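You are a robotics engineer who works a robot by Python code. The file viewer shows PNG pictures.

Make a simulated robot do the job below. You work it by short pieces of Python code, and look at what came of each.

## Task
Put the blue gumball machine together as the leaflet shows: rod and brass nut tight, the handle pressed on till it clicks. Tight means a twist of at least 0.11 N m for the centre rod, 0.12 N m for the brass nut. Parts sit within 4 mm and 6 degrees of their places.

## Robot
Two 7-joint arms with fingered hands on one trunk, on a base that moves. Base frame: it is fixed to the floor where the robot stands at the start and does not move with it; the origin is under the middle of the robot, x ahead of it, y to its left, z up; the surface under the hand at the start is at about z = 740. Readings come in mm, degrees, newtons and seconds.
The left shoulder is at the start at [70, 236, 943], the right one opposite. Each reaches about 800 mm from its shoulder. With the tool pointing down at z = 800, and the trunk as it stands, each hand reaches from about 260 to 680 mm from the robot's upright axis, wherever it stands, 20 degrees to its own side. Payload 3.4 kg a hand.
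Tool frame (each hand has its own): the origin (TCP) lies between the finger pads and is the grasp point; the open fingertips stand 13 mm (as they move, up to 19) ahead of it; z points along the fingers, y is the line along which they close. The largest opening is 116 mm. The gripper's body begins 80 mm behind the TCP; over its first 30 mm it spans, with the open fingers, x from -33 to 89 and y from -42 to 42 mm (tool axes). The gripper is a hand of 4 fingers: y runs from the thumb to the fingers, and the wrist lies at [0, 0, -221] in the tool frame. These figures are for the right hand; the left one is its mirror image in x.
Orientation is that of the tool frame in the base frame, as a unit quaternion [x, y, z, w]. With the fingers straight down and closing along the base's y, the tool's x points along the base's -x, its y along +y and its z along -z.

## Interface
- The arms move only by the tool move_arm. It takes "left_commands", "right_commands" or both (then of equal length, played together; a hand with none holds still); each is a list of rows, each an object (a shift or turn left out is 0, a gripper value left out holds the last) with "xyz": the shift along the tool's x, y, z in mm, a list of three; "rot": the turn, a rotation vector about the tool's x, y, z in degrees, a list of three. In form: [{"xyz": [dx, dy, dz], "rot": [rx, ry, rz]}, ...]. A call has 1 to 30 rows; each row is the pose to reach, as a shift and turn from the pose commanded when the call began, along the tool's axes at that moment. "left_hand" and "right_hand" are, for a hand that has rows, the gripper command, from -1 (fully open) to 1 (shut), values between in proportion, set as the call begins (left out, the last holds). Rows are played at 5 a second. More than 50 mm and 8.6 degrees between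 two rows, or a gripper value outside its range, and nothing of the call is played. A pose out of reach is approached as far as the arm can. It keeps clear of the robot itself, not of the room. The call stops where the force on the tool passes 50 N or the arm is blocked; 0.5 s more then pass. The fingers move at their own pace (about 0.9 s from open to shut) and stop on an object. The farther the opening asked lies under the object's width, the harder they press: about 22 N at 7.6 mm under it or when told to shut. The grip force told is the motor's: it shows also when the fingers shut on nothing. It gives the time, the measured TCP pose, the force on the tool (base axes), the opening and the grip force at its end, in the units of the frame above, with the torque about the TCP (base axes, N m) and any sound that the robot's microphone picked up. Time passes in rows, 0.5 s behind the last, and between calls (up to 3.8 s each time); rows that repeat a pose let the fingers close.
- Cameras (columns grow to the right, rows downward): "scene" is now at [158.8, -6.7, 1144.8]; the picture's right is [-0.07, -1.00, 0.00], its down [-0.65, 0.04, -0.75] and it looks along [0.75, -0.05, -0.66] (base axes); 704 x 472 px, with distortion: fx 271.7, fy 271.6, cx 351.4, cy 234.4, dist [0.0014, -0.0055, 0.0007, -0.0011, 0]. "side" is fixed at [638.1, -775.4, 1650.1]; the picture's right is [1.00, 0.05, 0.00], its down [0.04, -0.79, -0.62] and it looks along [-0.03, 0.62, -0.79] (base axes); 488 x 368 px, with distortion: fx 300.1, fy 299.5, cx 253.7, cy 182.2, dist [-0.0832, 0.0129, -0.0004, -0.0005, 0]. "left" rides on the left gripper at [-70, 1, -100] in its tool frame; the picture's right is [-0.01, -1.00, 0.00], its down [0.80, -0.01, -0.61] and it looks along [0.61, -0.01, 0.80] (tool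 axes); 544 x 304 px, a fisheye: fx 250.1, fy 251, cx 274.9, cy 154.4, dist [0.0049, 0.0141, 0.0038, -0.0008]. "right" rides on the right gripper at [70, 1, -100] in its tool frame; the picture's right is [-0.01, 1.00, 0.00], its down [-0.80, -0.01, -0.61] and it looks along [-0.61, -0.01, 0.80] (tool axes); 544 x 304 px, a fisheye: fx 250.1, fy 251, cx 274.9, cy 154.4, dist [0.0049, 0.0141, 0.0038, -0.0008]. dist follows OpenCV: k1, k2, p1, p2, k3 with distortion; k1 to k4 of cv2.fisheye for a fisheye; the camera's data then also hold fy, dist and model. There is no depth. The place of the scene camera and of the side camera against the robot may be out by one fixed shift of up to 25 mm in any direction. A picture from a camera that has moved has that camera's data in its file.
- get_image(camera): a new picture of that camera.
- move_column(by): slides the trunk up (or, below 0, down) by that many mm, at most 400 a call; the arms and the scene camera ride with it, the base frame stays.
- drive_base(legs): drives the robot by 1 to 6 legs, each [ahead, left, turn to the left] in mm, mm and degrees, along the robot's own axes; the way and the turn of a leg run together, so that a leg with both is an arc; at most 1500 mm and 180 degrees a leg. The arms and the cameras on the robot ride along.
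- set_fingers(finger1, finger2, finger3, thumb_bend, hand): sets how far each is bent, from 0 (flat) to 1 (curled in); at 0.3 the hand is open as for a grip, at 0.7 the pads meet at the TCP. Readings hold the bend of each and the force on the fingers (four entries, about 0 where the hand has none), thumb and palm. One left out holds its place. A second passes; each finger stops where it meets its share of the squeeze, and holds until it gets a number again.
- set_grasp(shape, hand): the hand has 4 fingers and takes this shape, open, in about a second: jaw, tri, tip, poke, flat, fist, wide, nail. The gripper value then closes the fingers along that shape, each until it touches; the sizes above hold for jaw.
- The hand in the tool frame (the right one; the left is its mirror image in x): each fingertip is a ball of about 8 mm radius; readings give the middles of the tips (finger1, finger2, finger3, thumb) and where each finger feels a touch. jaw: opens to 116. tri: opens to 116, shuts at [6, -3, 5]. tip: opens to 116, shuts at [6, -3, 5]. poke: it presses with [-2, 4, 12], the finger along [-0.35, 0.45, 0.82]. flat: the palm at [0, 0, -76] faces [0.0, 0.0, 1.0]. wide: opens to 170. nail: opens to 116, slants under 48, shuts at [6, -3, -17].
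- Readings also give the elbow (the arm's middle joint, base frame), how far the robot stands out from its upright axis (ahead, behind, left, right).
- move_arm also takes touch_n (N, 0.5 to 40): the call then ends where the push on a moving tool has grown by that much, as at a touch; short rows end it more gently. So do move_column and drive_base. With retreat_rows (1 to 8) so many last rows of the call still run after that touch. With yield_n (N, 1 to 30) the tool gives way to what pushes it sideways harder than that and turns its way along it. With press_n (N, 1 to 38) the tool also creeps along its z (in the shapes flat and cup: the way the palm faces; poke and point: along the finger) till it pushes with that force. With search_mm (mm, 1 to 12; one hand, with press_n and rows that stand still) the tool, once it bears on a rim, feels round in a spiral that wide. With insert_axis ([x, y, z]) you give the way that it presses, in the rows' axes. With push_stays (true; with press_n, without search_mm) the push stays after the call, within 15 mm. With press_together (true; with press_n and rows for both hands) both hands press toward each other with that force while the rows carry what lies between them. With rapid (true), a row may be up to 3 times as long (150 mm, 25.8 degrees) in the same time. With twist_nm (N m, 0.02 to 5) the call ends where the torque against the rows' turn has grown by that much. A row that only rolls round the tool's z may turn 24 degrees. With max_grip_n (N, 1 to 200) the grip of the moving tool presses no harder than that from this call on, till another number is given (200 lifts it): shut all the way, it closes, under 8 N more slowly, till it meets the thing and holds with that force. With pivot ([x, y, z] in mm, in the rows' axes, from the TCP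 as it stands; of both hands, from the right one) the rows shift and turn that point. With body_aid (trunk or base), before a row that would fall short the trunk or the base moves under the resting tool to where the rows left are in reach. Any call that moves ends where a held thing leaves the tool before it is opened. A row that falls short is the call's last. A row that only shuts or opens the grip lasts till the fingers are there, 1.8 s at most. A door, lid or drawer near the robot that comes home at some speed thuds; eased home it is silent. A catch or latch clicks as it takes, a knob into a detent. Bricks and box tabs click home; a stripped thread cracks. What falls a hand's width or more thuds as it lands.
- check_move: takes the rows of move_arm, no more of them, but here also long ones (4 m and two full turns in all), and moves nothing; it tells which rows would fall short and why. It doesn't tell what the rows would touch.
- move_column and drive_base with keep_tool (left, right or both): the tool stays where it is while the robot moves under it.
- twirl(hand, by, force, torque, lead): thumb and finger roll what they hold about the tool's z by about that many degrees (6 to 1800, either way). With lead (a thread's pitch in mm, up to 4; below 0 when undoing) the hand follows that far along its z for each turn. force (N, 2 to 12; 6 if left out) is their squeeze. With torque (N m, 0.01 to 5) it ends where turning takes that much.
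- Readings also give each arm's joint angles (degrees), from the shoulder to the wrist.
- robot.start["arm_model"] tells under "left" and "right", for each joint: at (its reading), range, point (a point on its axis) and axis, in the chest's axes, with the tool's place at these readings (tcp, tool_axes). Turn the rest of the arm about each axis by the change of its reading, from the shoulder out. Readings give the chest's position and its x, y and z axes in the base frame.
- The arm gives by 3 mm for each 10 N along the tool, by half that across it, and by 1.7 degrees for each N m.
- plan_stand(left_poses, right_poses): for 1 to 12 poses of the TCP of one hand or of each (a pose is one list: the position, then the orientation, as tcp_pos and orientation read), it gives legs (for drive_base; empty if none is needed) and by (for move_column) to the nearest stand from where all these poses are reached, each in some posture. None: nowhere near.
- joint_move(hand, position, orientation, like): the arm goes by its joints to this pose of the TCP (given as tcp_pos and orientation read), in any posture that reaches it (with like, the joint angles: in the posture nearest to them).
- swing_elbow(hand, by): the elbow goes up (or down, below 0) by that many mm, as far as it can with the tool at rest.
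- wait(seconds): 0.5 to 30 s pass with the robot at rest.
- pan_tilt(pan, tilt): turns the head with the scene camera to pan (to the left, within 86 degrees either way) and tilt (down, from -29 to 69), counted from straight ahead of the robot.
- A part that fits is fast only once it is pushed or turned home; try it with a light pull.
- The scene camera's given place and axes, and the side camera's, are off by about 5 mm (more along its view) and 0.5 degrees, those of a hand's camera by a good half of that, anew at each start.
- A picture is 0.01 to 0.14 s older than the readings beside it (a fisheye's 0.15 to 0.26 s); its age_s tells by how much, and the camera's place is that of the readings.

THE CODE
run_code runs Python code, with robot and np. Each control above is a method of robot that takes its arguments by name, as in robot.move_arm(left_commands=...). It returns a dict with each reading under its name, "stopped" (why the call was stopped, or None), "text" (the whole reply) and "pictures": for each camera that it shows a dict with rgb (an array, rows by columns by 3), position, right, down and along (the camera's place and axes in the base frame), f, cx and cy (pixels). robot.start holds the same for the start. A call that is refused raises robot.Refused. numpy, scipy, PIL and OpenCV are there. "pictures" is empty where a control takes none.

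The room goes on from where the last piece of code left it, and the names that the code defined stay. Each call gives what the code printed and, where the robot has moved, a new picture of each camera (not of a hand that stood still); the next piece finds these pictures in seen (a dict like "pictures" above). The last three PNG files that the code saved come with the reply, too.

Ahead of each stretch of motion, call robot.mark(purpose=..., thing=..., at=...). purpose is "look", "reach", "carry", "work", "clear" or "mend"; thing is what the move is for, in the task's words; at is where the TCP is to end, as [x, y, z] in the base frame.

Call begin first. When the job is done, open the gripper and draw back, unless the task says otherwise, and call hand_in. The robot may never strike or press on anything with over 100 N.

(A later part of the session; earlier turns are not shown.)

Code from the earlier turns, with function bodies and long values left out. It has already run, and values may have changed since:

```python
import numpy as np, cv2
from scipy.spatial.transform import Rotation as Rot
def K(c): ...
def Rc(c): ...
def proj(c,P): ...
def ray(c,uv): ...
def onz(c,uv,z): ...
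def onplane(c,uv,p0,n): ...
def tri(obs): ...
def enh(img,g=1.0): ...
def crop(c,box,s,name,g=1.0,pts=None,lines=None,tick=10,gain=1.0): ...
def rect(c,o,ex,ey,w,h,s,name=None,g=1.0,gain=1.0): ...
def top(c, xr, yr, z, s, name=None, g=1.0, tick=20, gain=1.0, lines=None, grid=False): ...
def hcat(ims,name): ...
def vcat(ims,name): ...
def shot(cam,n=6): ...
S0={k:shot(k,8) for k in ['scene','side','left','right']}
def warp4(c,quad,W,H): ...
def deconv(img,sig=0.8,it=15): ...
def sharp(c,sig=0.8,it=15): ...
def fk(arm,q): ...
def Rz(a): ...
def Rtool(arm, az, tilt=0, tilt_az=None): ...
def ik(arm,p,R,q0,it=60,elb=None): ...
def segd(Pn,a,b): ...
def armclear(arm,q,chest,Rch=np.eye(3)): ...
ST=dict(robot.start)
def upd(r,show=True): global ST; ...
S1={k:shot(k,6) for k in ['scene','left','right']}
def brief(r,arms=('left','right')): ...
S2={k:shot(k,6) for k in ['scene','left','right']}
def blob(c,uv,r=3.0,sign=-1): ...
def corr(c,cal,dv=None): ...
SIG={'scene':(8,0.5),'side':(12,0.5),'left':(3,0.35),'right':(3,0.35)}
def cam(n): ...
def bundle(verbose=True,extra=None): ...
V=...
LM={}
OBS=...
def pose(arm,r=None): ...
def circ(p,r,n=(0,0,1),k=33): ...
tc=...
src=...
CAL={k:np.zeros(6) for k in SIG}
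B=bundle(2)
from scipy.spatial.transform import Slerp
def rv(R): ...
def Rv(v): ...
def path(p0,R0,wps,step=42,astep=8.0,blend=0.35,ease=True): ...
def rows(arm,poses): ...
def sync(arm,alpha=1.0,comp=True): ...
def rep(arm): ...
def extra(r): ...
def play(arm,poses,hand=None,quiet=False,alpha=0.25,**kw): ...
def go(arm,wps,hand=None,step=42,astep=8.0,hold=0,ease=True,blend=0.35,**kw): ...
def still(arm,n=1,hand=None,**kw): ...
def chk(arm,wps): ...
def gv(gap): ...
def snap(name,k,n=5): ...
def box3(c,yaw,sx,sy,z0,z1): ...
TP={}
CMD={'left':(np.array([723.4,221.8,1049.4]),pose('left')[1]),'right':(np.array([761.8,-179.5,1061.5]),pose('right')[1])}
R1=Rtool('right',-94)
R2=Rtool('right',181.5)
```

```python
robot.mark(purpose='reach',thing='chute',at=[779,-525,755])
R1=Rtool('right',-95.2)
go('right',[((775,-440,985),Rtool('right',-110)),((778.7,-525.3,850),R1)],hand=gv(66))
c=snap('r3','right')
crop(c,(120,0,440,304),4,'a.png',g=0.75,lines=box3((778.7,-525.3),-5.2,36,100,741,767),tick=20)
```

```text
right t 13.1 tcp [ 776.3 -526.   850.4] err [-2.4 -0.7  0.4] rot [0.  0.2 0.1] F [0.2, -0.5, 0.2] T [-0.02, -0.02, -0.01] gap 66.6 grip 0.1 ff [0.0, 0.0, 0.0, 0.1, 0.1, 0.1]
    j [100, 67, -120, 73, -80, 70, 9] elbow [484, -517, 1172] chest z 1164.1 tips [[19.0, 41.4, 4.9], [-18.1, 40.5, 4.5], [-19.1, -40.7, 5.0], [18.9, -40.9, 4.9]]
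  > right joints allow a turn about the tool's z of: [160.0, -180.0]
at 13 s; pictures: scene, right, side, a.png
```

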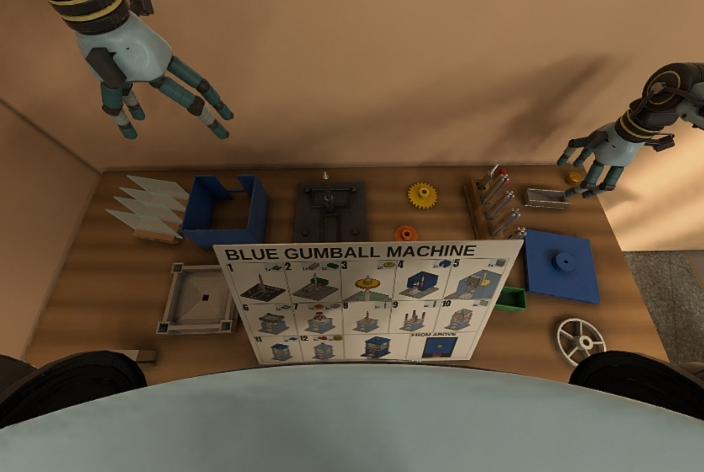

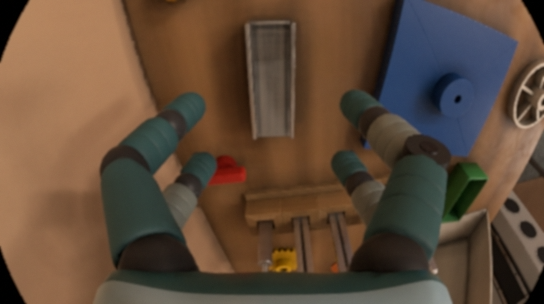

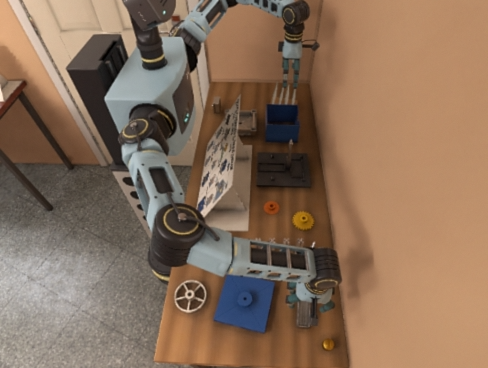

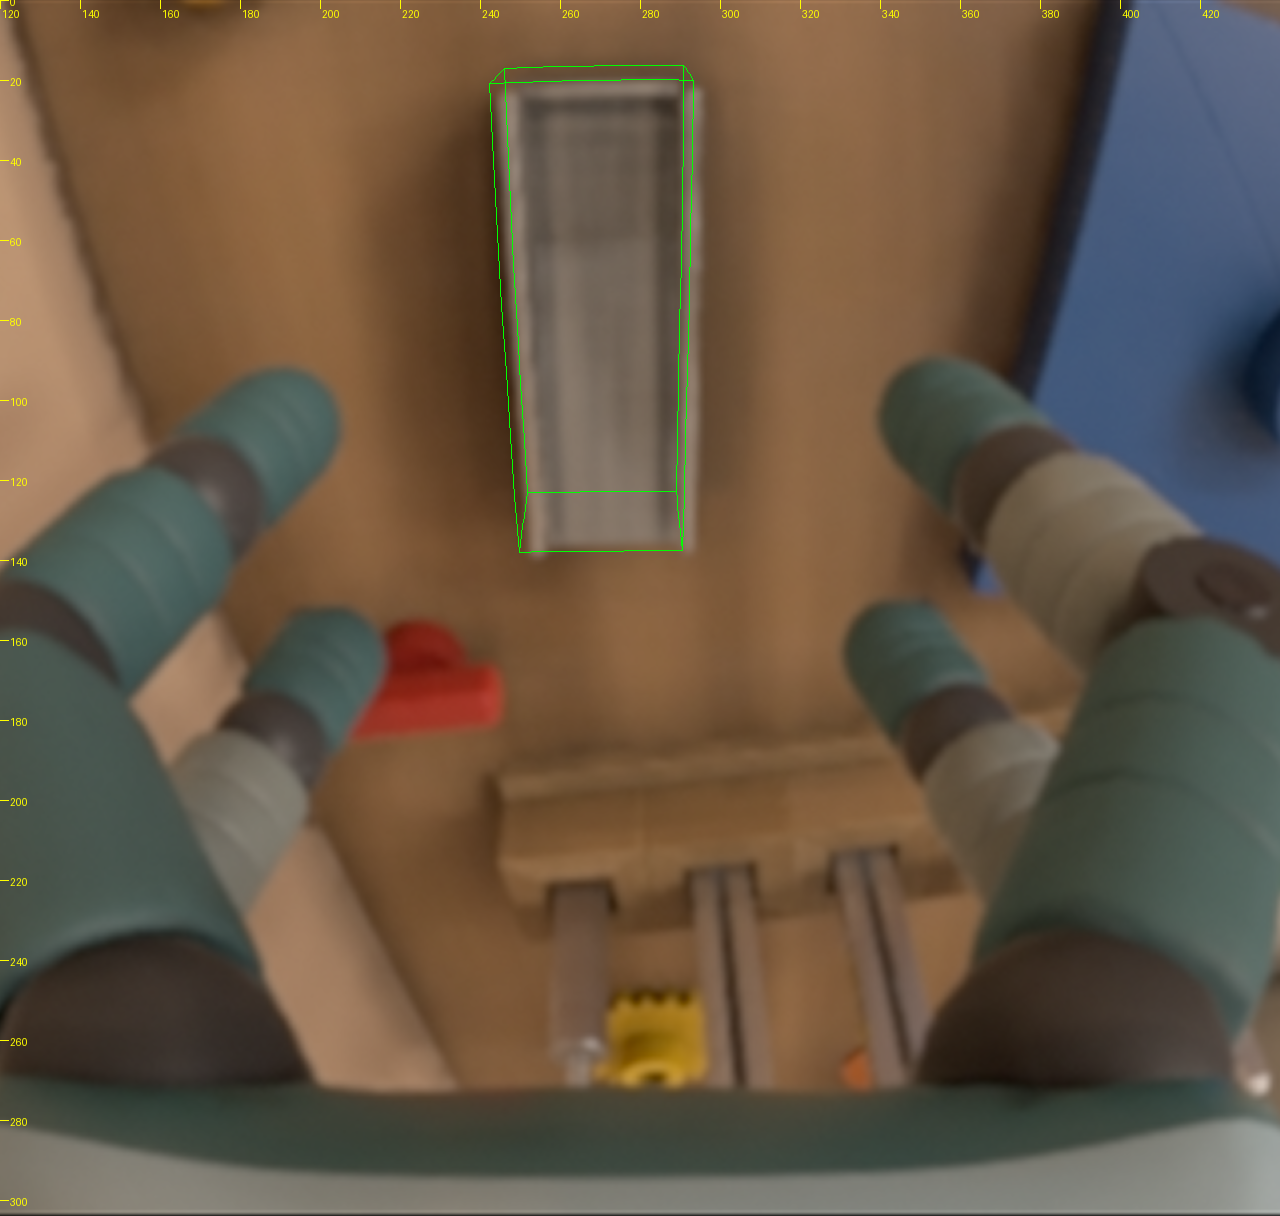

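```python
OBS['r3']=dict(lid=blob(c,(457.5,99),3)+(0.3,),gear=(283.5,269.5,0.7),tip=(435,270.7,0.7),
  c1=(253,139,0.7),c2=(245.5,22.5,0.7),c3=(295,22,0.7))
OBS['s3'].update(c1=(527.5,188,.6),c2=(568.5,191.3,.6),c3=(571.5,202.8,.6));OBS['d'].update(c1=(310.3,291.5,.6),c2=(309.3,326,.6),c3=(296.5,325,.6))
OBS['s3']['rod']=(498.5,163.7);OBS['d']['rod']=(313.7,241.3);OBS['r1']['rod']=(159,133.3,.7);OBS['s1']['rod']=(495,199.5)
B=bundle(1)
for l in ['c1','c2','c3','tip','lid','gear']:print(l,B[l])
c=cam('r3')
crop(c,(340,0,544,230),5,'a.png',g=0.75,pts=[LM[l] for l in ['lid','lFL','lNR','lNL','wh','BFR']],tick=10)
print(onz(c,[(245.3,22.5),(295.3,22),(293.3,137.5),(252,139)],767))
```

```text
scene [-1.51, 0.28, -2.85, -0.17, 0.01, 0.11] +- [3.15, 2.23, 2.47, 0.16, 0.14, 0.12]
side [-2.98, 1.93, 0.93, -0.04, -0.23, 0.23] +- [3.32, 3.2, 2.82, 0.15, 0.17, 0.15]
left [1.77, -2.36, 0.79, 0.09, 0.02, 0.21] +- [1.33, 1.32, 1.32, 0.19, 0.16, 0.14]
right [1.44, -0.7, -2.64, 0.2, -0.34, -0.27] +- [1.18, 1.24, 1.54, 0.17, 0.13, 0.13]
shift [4.21, 3.23, 13.26, 0.0, 0.0, 0.0] +- [2.39, 3.35, 2.72, 0.01, 0.01, 0.01]
r1 [-0.11, -0.23, -0.27, -0.05, 0.01, 0.04] {'hNR': [0.2, -0.9], 'hFR': [-1.1, -0.5]}
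r0 [-0.42, 0.18, -0.12, -0.02, 0.09, -0.02] {'TL': [-1.1, -0.2]}
r3 [0.16, -0.24, 0.59, 0.07, 0.03, -0.04] {'tip': [-116.8, 97.5]}
c1 (array([ 798.65, -476.39,  765.72]), array([1.13, 1.28, 2.26]))
c2 (array([ 789.82, -576.89,  766.6 ]), array([1.18, 1.23, 2.64]))
c3 (array([ 754.89, -573.58,  766.5 ]), array([1.19, 1.22, 2.65]))
tip (array([736.32,  18.09, 910.16]), array([1.21, 1.12, 1.71]))
lid (array([ 604.01, -507.98,  771.11]), array([1.23, 1.15, 1.81]))
gear (array([ 789.93, -216.55,  761.91]), array([1.01, 0.86, 1.9 ]))
[[ 789.87 -577.09  767.  ]
 [ 754.61 -573.66  767.  ]
 [ 762.67 -475.01  767.  ]
 [ 799.25 -477.34  767.  ]]
at 13 s; pictures: a.png
```

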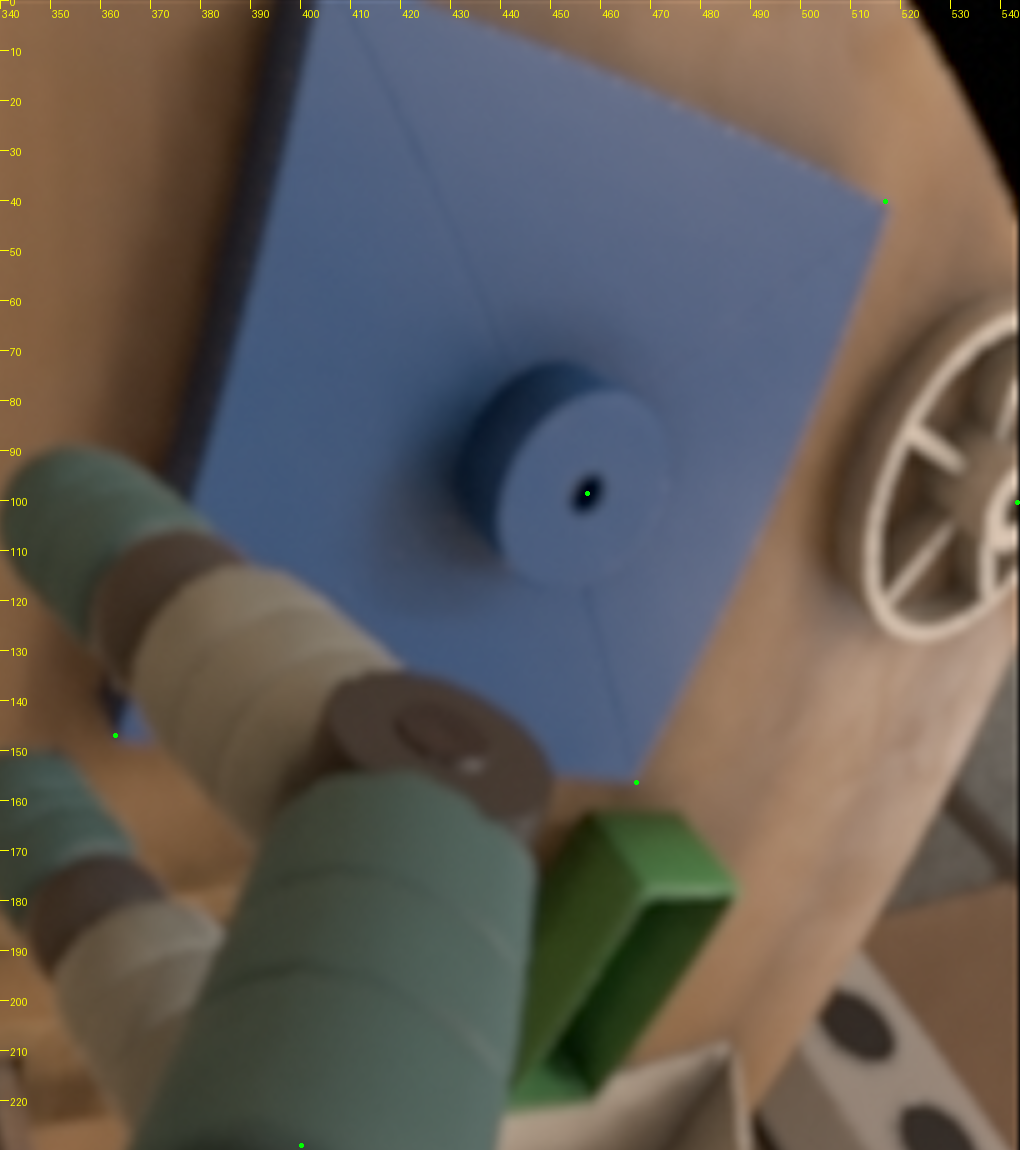

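```python
del OBS['r3']['tip'];OBS['r3'].update(lNR=(517.8,41.3,.6),lNL=(467,157,.6),lFL=(363.5,148,.7))
B=bundle(0);c=cam('r3');q=onz(c,[(245.3,22.5),(295.3,22),(293.3,137.5),(252,139)],766.3);print(q.mean(0),CAL['right'])
R1=Rtool('right',-95.0);pc=q.mean(0)
go('right',[((pc[0],pc[1],762),R1)],hand=gv(56),step=30)
c=snap('r4','right')
robot.mark(purpose='reach',thing='chute',at=[pc[0],pc[1],762])
still('right',1,hand=1,max_grip_n=12)
c5=snap('r5','right')
hcat([crop(x,(170,0,380,270),3.5,None,g=0.75,lines=box3(pc,-5,36,100,740,766),tick=20) for x in (c,c5)],'a.png')
```

```text
[ 776.33 -525.51  766.3 ] [ 1.72 -0.08 -2.07  0.03 -0.34 -0.2 ]
right t 14.6 tcp [ 774.9 -526.7  761.9] err [-1.4 -1.2 -0.1] rot [-0.2  0.2 -0.3] F [-0.9, 0.3, 0.9] T [0.0, -0.01, 0.0] gap 56.0 grip 0.0 ff [0.1, 0.0, 0.0, 0.0, 0.1, 0.0]
    j [86, 60, -120, 64, -76, 59, 6] elbow [510, -495, 1135] chest z 1164.1 tips [[19.3, 36.2, 5.4], [-19.1, 36.6, 4.6], [-18.5, -35.1, 5.1], [18.7, -36.6, 4.3]]
  > right joints allow a turn about the tool's z of: [170.0, -170.0]
right t 16.3 tcp [ 776.  -526.3  761.8] err [ 0.  -0.5 -0.2] rot [-0.1  0.1 -0.2] F [-0.8, 0.0, 0.6] T [-0.01, 0.0, -0.01] gap 32.0 grip 12.0 ff [11.4, 10.9, 11.1, 0.0, 11.4, 0.0]
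    j [86, 60, -120, 64, -76, 59, 6] elbow [512, -503, 1136] chest z 1164.1 tips [[18.5, 23.6, 5.0], [-19.0, 23.2, 5.8], [-18.8, -24.2, 4.6], [19.5, -23.2, 4.6]]
  > left_mean force: [0.19, -0.16, -0.29]
  > right_mean force: [0.1, 0.08, 0.06]
  > right_touch: [[19.7, 18.3, 5.0], [-19.9, 18.4, 4.8], [-18.5, -18.5, 5.4], [19.2, -18.2, 4.5]]
  > right joints allow a turn about the tool's z of: [170.0, -170.0]
at 16 s; pictures: scene, right, side, a.png
```

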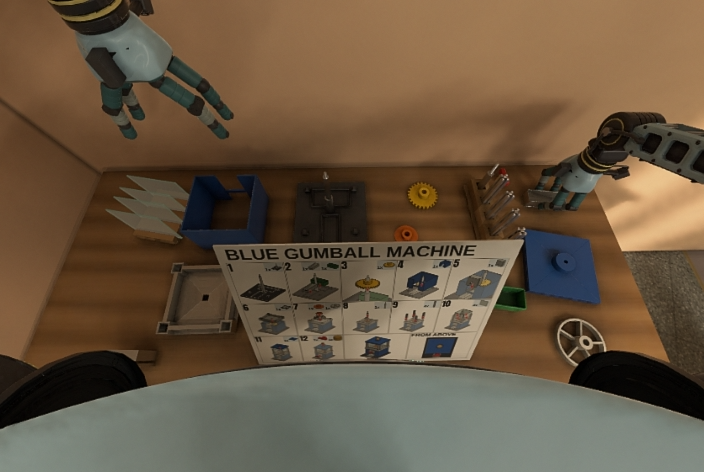

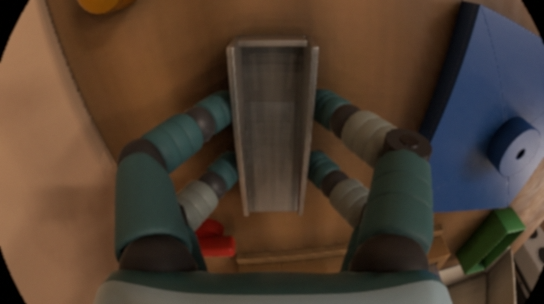

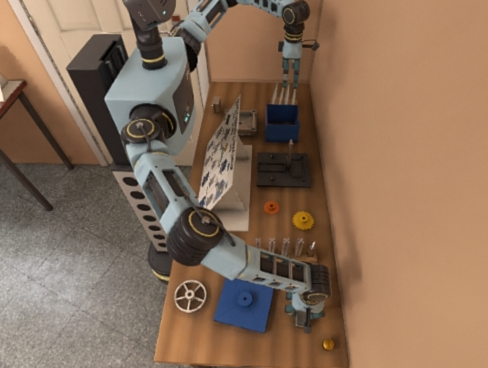

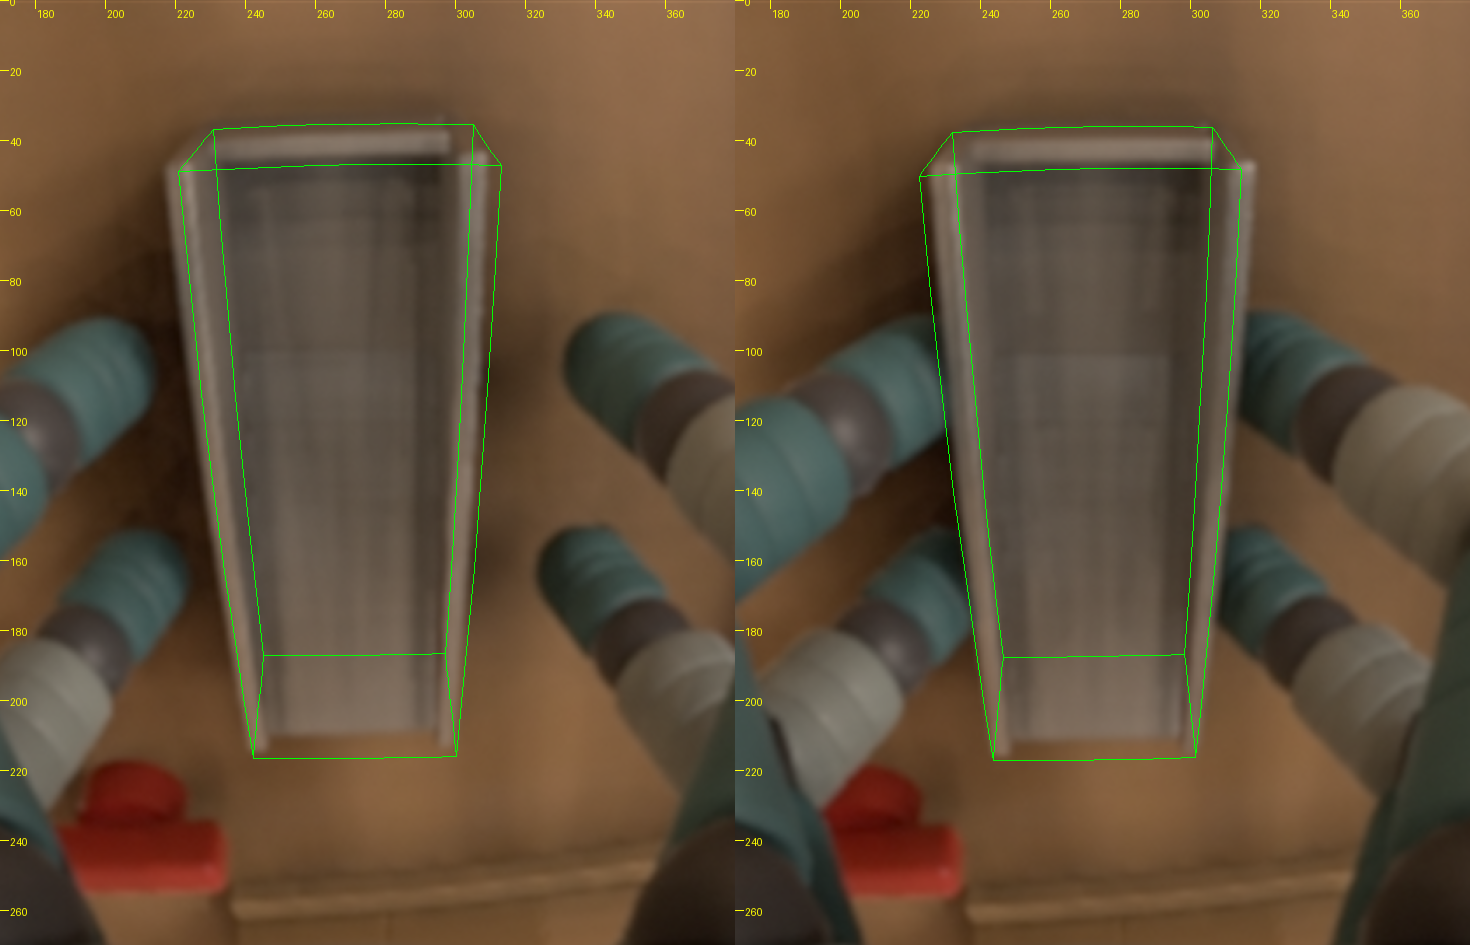

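```python
for n in ['r3','r4','r5']:
    p0,R0,(p,R),_=TP[n];c=V[n][1]
    print(n,R.T@(c['position']-p),R0.T@(c['position']-p0))
def mkTC(arm):
    s=1 if arm=='right' else -1
    c=dict(V['r1' if arm=='right' else 'l1'][1])
    c['position']=np.array([70.*s,0.8,-99.7])
    A=np.array([[-0.0094,1,0.0013],[-0.7963,-0.0067,-0.605],[-0.605,-0.0068,0.7963]]) if arm=='right' else np.array([[-0.0088,-1,0.0008],[0.7932,-0.0075,-0.6089],[0.6089,-0.0047,0.7933]])
    c['right'],c['down'],c['along']=A
    return corr(c,CAL[arm])
def tcam(n):
    c=mkTC(V[n][0]);c['rgb']=V[n][1]['rgb'];return c
t=tcam('r5');print(onz(t,[(225.5,47),(318.5,46.5),(302.5,214),(243.5,215)],-4.3))
hcat([top(cam(n),(600,840),(-85,120),753,2.8,None,g=0.55,tick=20,grid=True) for n in ['l2','r1','s3']],'a.png')
```

```text
r3 [ 70.7    0.39 -98.39] [ 71.38   1.84 -98.7 ]
r4 [ 69.69  -0.81 -99.6 ] [ 70.45   0.23 -99.67]
r5 [ 70.83  -0.41 -99.39] [ 71.03  -0.43 -99.38]
[[ 50.02 -16.32  -4.3 ]
 [ 49.76  19.81  -4.3 ]
 [-48.37  18.93  -4.3 ]
 [-48.86 -17.27  -4.3 ]]
at 16 s; pictures: a.png
```

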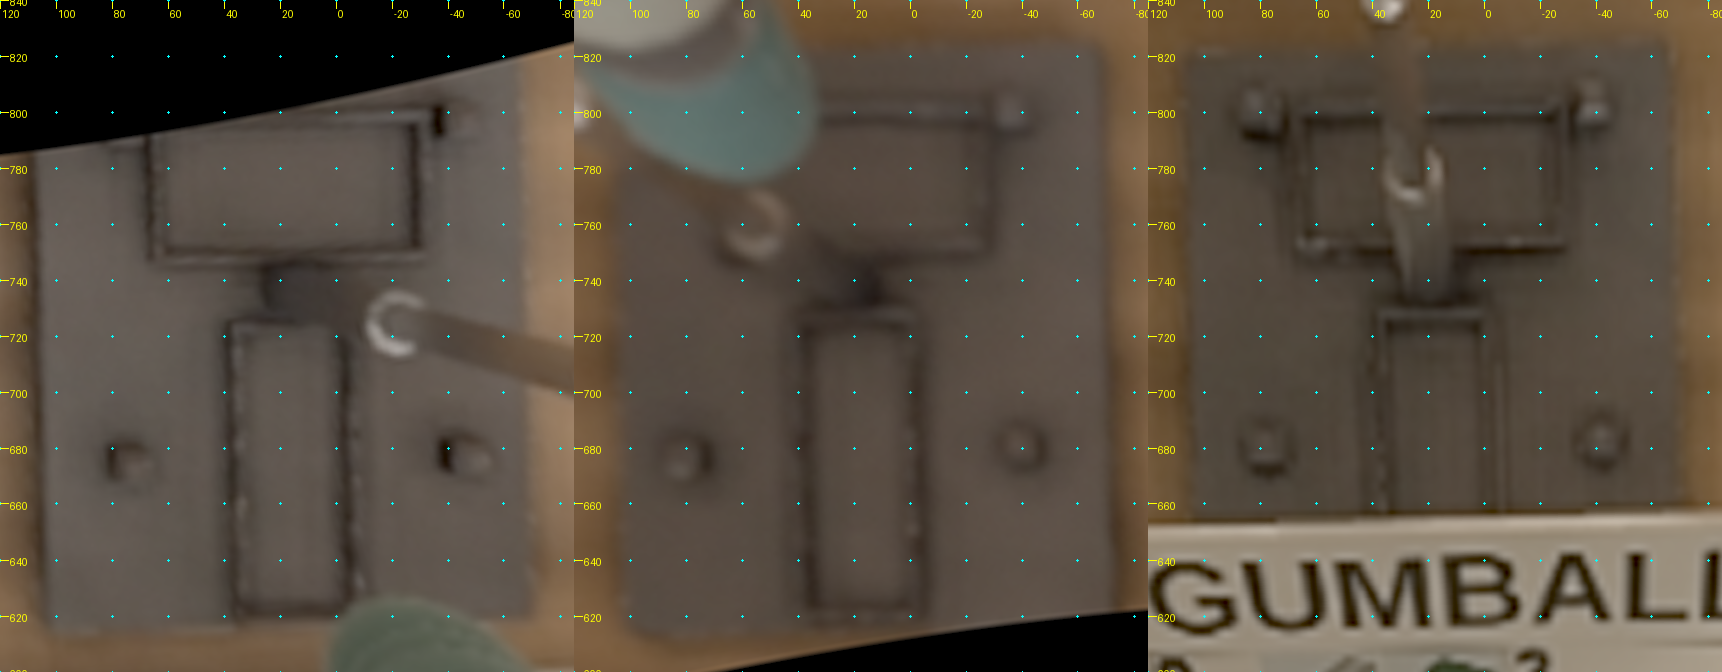

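```python
robot.mark(purpose='carry',thing='chute',at=[673.5,16.7,774])
R2=Rtool('right',181.5)
p=CMD['right'][0]
go('right',[((p[0],p[1],860),R1),((745,-450,935),Rtool('right',-110)),((690,-280,935),Rtool('right',-145)),((669,-20,870),R2),((671,16.7,825),R2)])
c=snap('r6','right')
top(c,(600,840),(-85,120),753,5,'a.png',g=0.55,tick=20,grid=True)
crop(c,(100,0,450,280),4,'b.png',g=0.6,tick=20)
```

```text
right t 21.3 tcp [671.1  18.3 825.1] err [0.1 1.6 0.1] rot [-0.1 -0.1  0.1] F [-0.1, 0.3, -1.7] T [-0.01, 0.0, 0.0] gap 32.0 grip 11.3 ff [10.7, 10.6, 10.5, 0.0, 10.8, 0.0]
    j [107, -5, -127, 92, -70, 52, 173] elbow [615, -228, 1224] chest z 1164.5 tips [[18.5, 23.6, 5.0], [-19.0, 23.2, 5.8], [-19.3, -22.7, 5.2], [19.5, -23.2, 4.6]]
  > right_touch: [[19.7, 18.2, 5.0], [-19.5, 18.2, 5.6], [-19.4, -17.5, 5.3], [19.5, -18.4, 4.3]]
  > right joints allow a turn about the tool's z of: [0.0, -340.0]
at 21 s; pictures: scene, right, side, a.png, b.png
```

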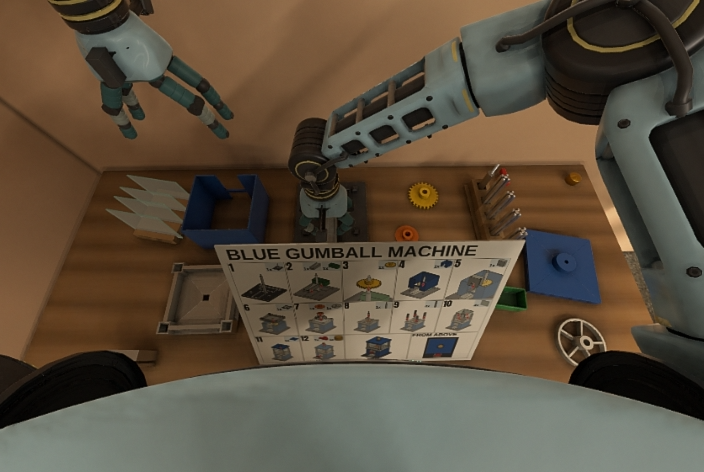

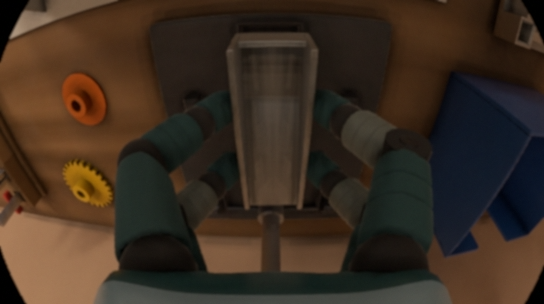

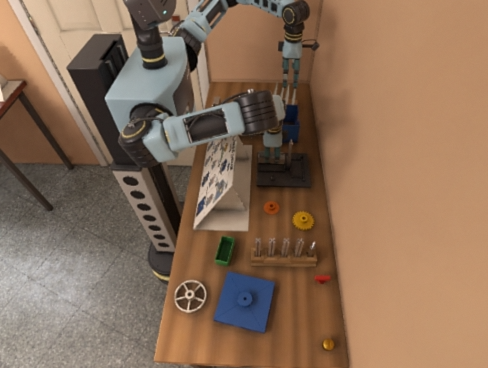

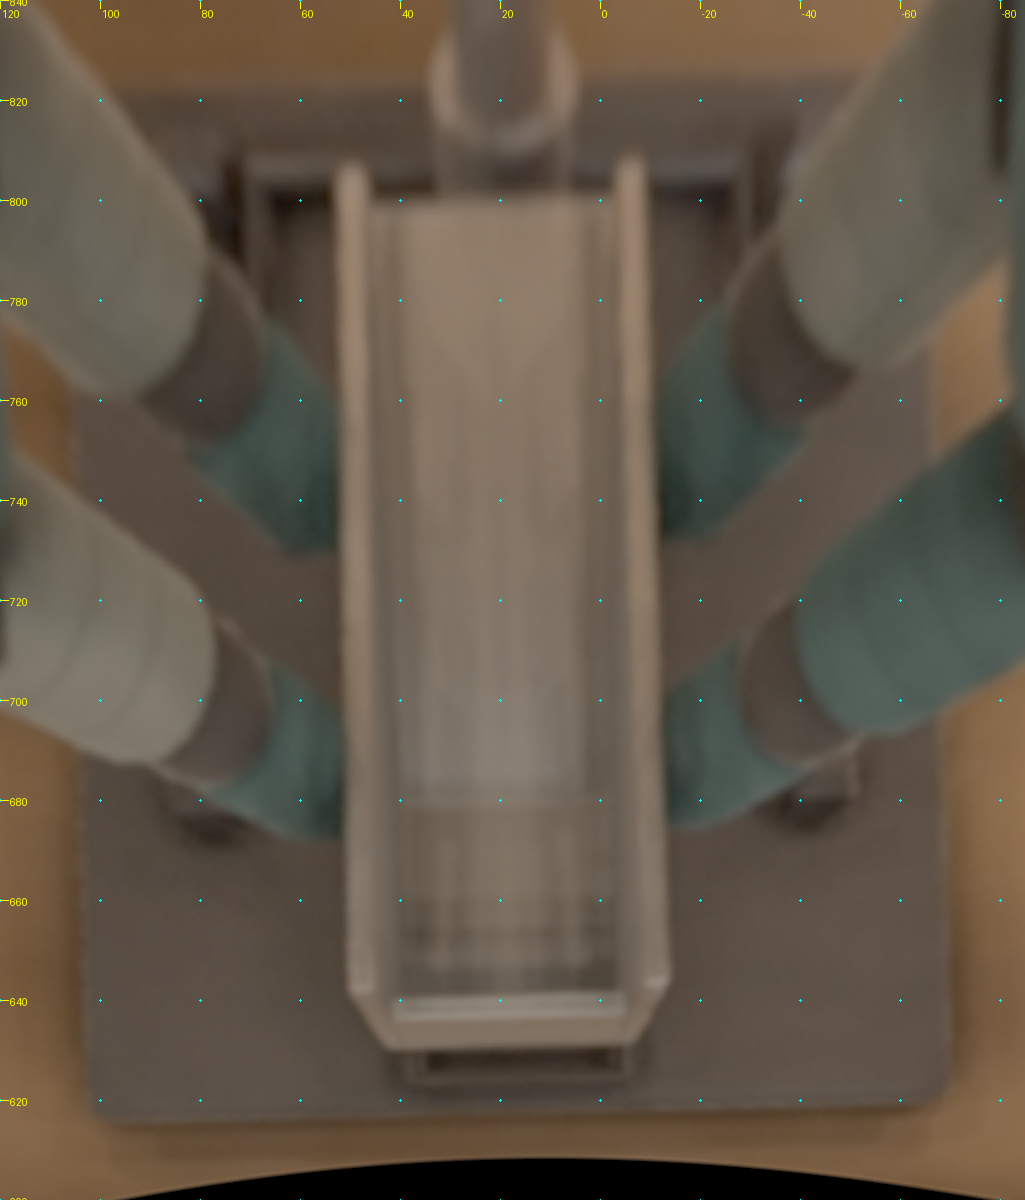

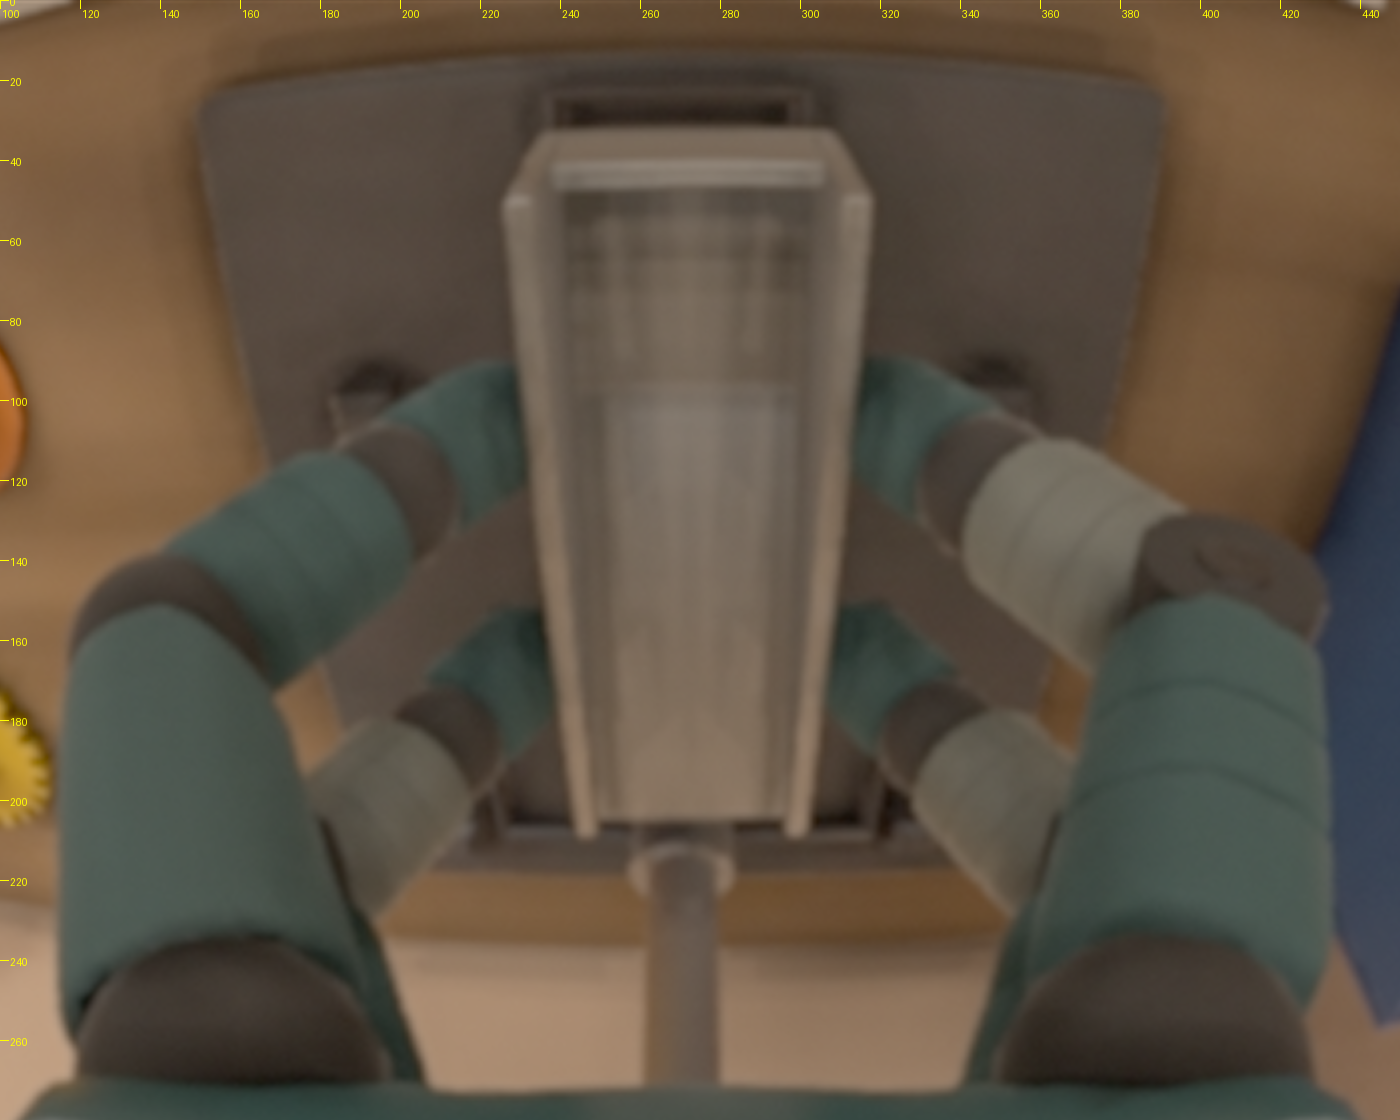

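```python
OBS['r6']=dict(gear=blob(c,(85.5,195),3.5)+(0.4,),org=blob(c,(77,104),4)+(0.4,),bNL=(392,21.5,1),bNR=(148.5,24.5,1))
B=bundle(1);c=cam('r6');t=tcam('r6')
print(OBS['r6'],B['bNL'],B['bNR'],B['tip'])
print('chute front bottom',onz(t,[(235.5,32.5),(308.5,32.5)],18.5),'front top',onz(t,[(225.5,49.5),(318,49)],-7.5),'rear',onz(t,[(243.5,209),(302,209)],-1))
print('pocket front',onz(t,[(238,24),(300,23.5)],825-757),'spindle collar',onz(t,[(270.3,218)],825-811))
print('world pocket front',onz(c,[(238,24),(300,23.5)],757), onz(c,[(270.3,218)],811))
print(tri([(c,(270.3,218)),(cam('l2'),(417.3,47.5)),(cam('r1'),(399.5,82.5)),(cam('s3'),(328.5,196.5))]))
```

```text
scene [-2.03, -0.02, -3.1, -0.15, -0.01, 0.07] +- [3.2, 2.2, 2.45, 0.15, 0.13, 0.11]
side [-2.98, 2.24, 0.34, -0.05, -0.23, 0.19] +- [3.29, 3.24, 2.75, 0.14, 0.17, 0.15]
left [1.42, -2.74, 0.45, 0.07, 0.08, 0.23] +- [1.23, 1.37, 1.24, 0.18, 0.16, 0.13]
right [1.21, -0.63, -2.37, 0.12, -0.33, -0.29] +- [1.05, 1.18, 1.44, 0.15, 0.12, 0.12]
shift [4.47, 3.27, 13.27, 0.0, -0.0, -0.0] +- [2.36, 3.37, 2.68, 0.01, 0.01, 0.01]
r1 [0.2, -0.0, -0.19, -0.02, -0.03, 0.03] {'hFR': [-1.1, -0.5], 'lFL': [-0.9, 0.4]}
r6 [-0.81, -0.71, 0.08, -0.03, 0.04, -0.13] {'bNR': [-0.4, 1.5]}
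{'gear': (np.float64(80.3), np.float64(193.63), 0.4), 'org': (np.float64(75.61), np.float64(105.41), 0.4), 'bNL': (392, 21.5, 1), 'bNR': (148.5, 24.5, 1)} (array([614.62, 101.56, 752.06]), array([1.19, 1.1 , 1.9 ])) (array([619.61, -71.76, 752.22]), array([1.21, 1.39, 2.25])) (array([737.25,  18.62, 910.19]), array([1.13, 1.03, 1.64]))
chute front bottom [[ 52.38 -15.86  18.5 ]
 [ 51.88  18.32  18.5 ]] front top [[ 50.26 -16.22  -7.5 ]
 [ 49.93  18.64  -7.5 ]] rear [[-46.62 -17.95  -1.  ]
 [-47.18  18.26  -1.  ]]
pocket front [[ 50.02 -21.25  68.  ]
 [ 49.61  19.26  68.  ]] spindle collar [[-74.75  -2.1   14.  ]]
world pocket front [[623.27  -5.32 757.  ]
 [622.51  35.07 757.  ]] [[747.18  17.37 811.  ]]
(array([736.52,  18.37, 819.23]), [array([ 1.5, -0.1]), array([-0. ,  0.5]), array([-0.2,  0.9]), array([0.4, 0.4])])
at 21 s; pictures: none, as the robot has not moved
```

```python
p=CMD['right'][0];print(p)
tx,ty=676.3,p[1]-2.0
go('right',[((tx,ty,788),R2)],step=25,quiet=True)
c=snap('r7','right')
go('right',[((tx,ty,770),R2)],step=2.5,ease=False,touch_n=5)
c8=snap('r8','right')
hcat([crop(x,(190,0,350,280),4,None,g=0.55,tick=20) for x in (c,c8)],'a.png')
```

```text
[671.02  17.1  825.02]
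  > right_touch: [[19.3, 17.8, 4.8], [-19.1, 18.0, 4.3], [-18.9, -17.7, 4.7], [19.0, -18.1, 3.5]]
  > right joints allow a turn about the tool's z of: [0.0, -340.0]
right t 23.6 tcp [675.7  15.7 785.8] err [-0.6  0.6 15.8] rot [-0.2 -0.3  0.2] F [-0.4, 0.0, 1.2] T [-0.03, -0.1, -0.01] gap 32.0 grip 11.8 ff [10.6, 12.3, 12.4, 0.1, 10.4, 0.0]
    j [102, -7, -131, 87, -73, 49, 172] elbow [621, -215, 1199] chest z 1164.4 tips [[18.5, 23.6, 5.0], [-19.0, 23.2, 5.8], [-19.3, -22.8, 4.4], [19.5, -23.2, 4.6]]
STOPPED: stopped in row 4 (right hand): the force on the tool changed by as much as was asked; the commanded pose now lies on the row's line, as far along as the tool got
  > right_touch: [[18.1, 18.5, 5.4], [-18.9, 17.5, 5.5], [-19.0, -18.3, 3.9], [19.0, -17.4, 3.7]]
  > right joints allow a turn about the tool's z of: [0.0, -340.0]
at 24 s; pictures: scene, right, side, a.png
```

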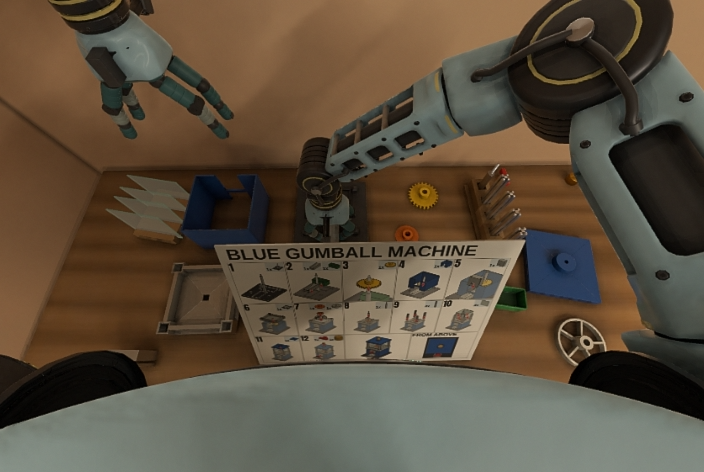

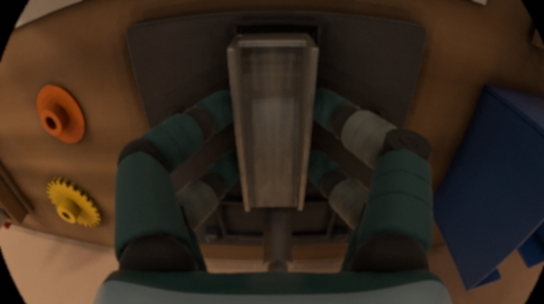

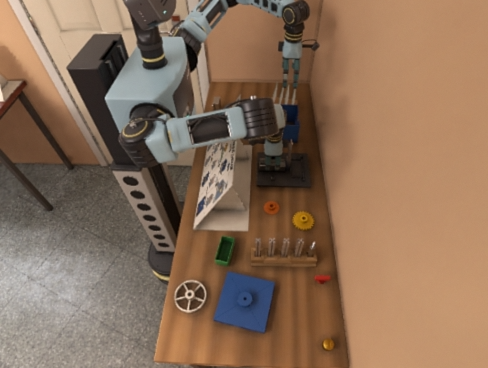

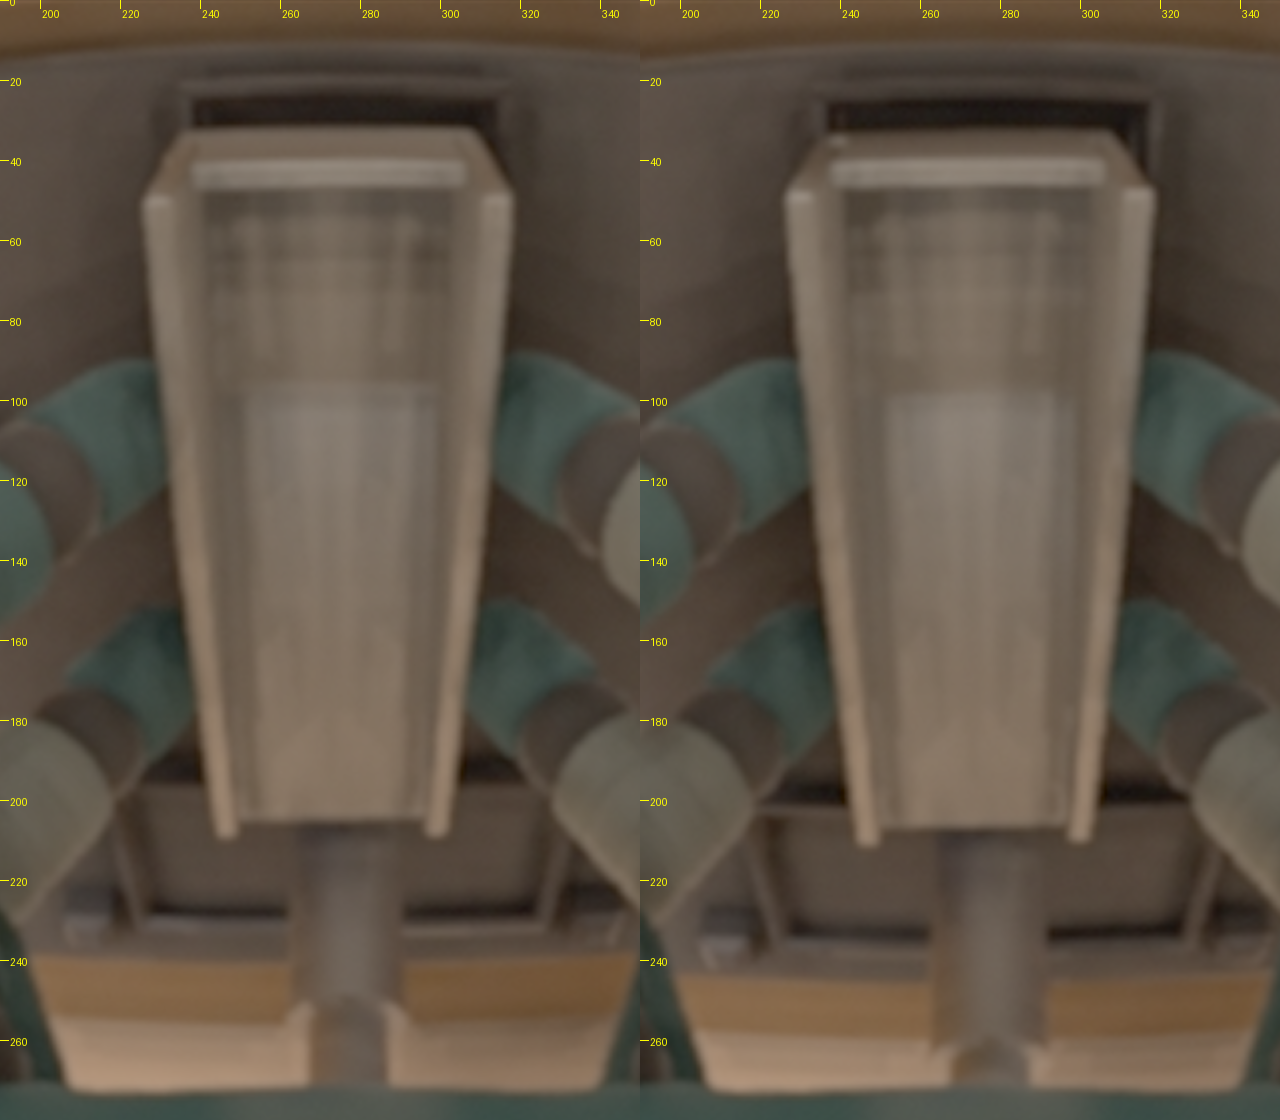

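```python
for n in ['r6','r7','r8']:
    c=cam(n);print(n,V[n][1]['position'],TP[n][0],TP[n][2][0],rv(TP[n][2][1]@R2.T))
    for l in ['gear','org']:
        u=proj(c,LM[l])[0];print('   ',l,u,blob(c,u,4))
t=tcam('r8')
print('chute front bottom',onz(t,[(236,33),(307.5,33)],18),'front top',onz(t,[(226,48),(318.5,47.5)],-6.5),'rear',onz(t,[(243.7,211),(302.7,210.5)],-2))
print('pocket front',onz(t,[(235,22.5),(318.5,22)],785.5-758),'spindle',onz(t,[(277,240)],-15))
print('box pocket',onz(t,[(219,202),(223.5,236.5),(328.5,236.5),(335,202)],785.5-758))
hcat([top(cam(n),(600,840),(-85,120),758,3.6,None,g=0.55,tick=20,grid=True) for n in ['r7','r8']],'a.png')
```

```text
r6 [603.1  16.8 924.1] [671.02  17.1  825.02] [671.1  18.3 825.1] [-0.11 -0.12  0.1 ]
    gear [ 80.28 193.67] (np.float64(80.3), np.float64(193.63))
    org [ 75.37 104.66] (np.float64(75.61), np.float64(105.41))
r7 [606.7  13.7 889. ] [675.97  14.73 788.6 ] [675.   13.6 790.4] [-0.11 -0.    0.33]
    gear [ 65.64 212.51] (np.float64(67.9), np.float64(210.82))
    org [ 51.85 119.49] (np.float64(55.5), np.float64(118.18))
r8 [605.8  14.2 884.6] [675.7  15.7 785.8] [675.7  15.7 785.8] [-0.22 -0.35  0.22]
    gear [ 64.53 214.85] (np.float64(65.47), np.float64(214.81))
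    org [ 49.01 122.39] (np.float64(50.33), np.float64(122.1))
chute front bottom [[ 52.2  -15.56  18.  ]
 [ 51.7   17.79  18.  ]] front top [[ 50.61 -16.17  -6.5 ]
 [ 50.3   18.98  -6.5 ]] rear [[-47.36 -17.82  -2.  ]
 [-47.46  18.64  -2.  ]]
pocket front [[ 56.14 -17.14  27.5 ]
 [ 56.05  24.41  27.5 ]] spindle [[-60.21   2.56 -15.  ]]
box pocket [[ -72.25  -42.26   27.5 ]
 [-120.37  -46.41   27.5 ]
 [-122.42   50.6    27.5 ]
 [ -73.95   48.69   27.5 ]]
at 24 s; pictures: a.png
```

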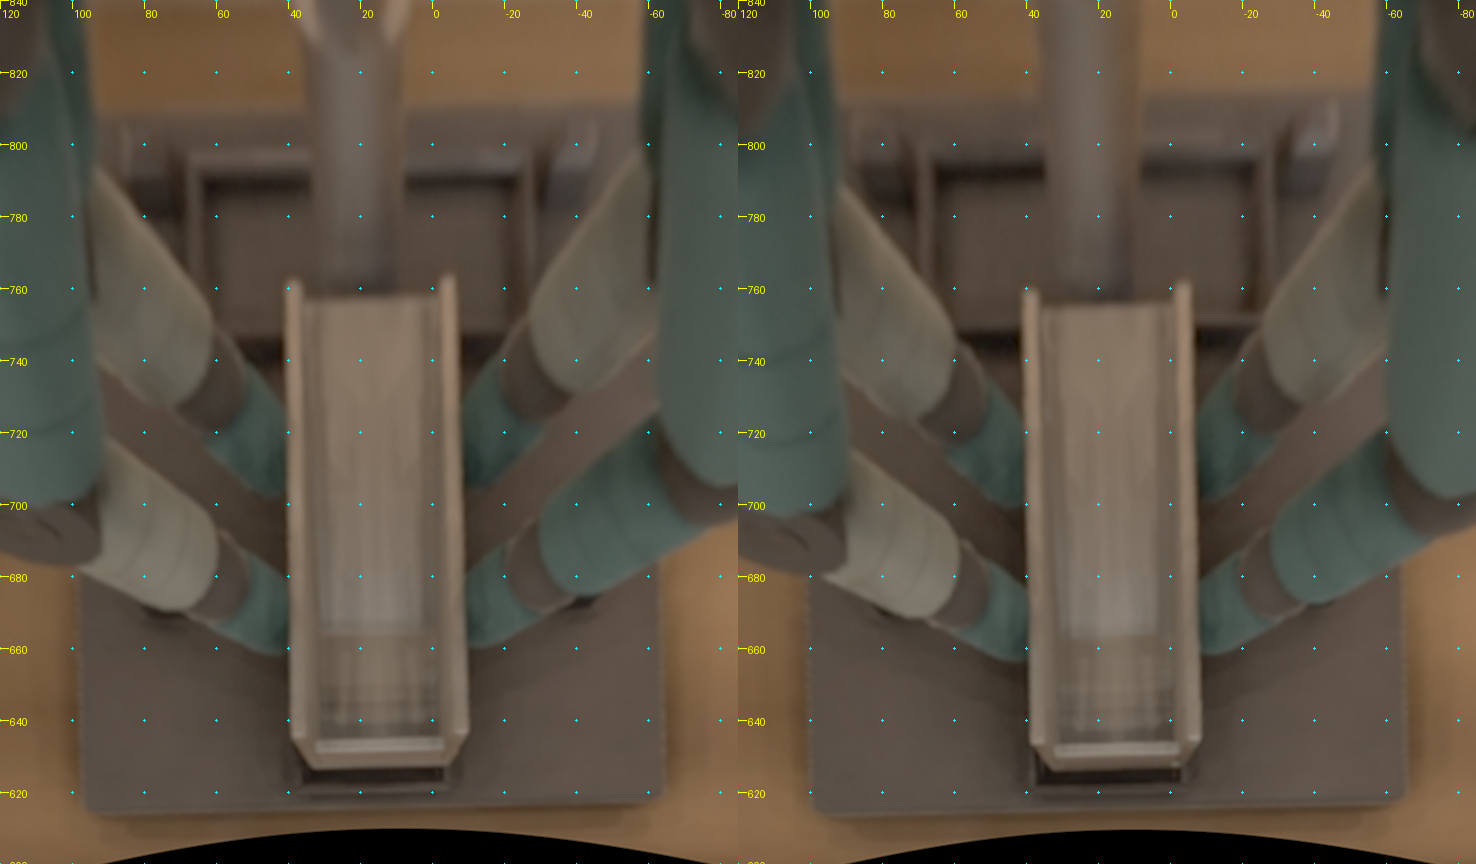

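```python
p=CMD['right'][0]+[-1.8,2.3,0]
go('right',[(p+[0,0,0.5],R2),((p[0],p[1],770),R2)],step=2.5,ease=False,touch_n=6)
c=snap('r9','right')
crop(c,(190,0,350,280),4,'a.png',g=0.55,tick=20)
```

```text
right t 25.5 tcp [674.4  17.3 779.3] err [ 0.5 -0.7  9.3] rot [ 0.5  0.  -0.4] F [0.1, -0.3, 1.5] T [0.02, -0.08, 0.01] gap 32.1 grip 11.6 ff [10.5, 12.6, 12.2, 0.0, 10.7, 0.1]
    j [101, -8, -131, 87, -73, 48, 173] elbow [620, -215, 1196] chest z 1164.4 tips [[18.5, 23.6, 5.0], [-19.4, 22.5, 4.1], [-19.3, -22.8, 4.4], [19.5, -23.2, 4.6]]
STOPPED: stopped in row 7 (right hand): the force on the tool changed by as much as was asked; the commanded pose now lies on the row's line, as far along as the tool got
  > right_touch: [[18.9, 18.0, 5.0], [-19.7, 18.1, 3.7], [-19.4, -18.1, 3.3], [19.2, -17.3, 4.7]]
  > right joints allow a turn about the tool's z of: [0.0, -340.0]
at 25 s; pictures: scene, right, side, a.png
```

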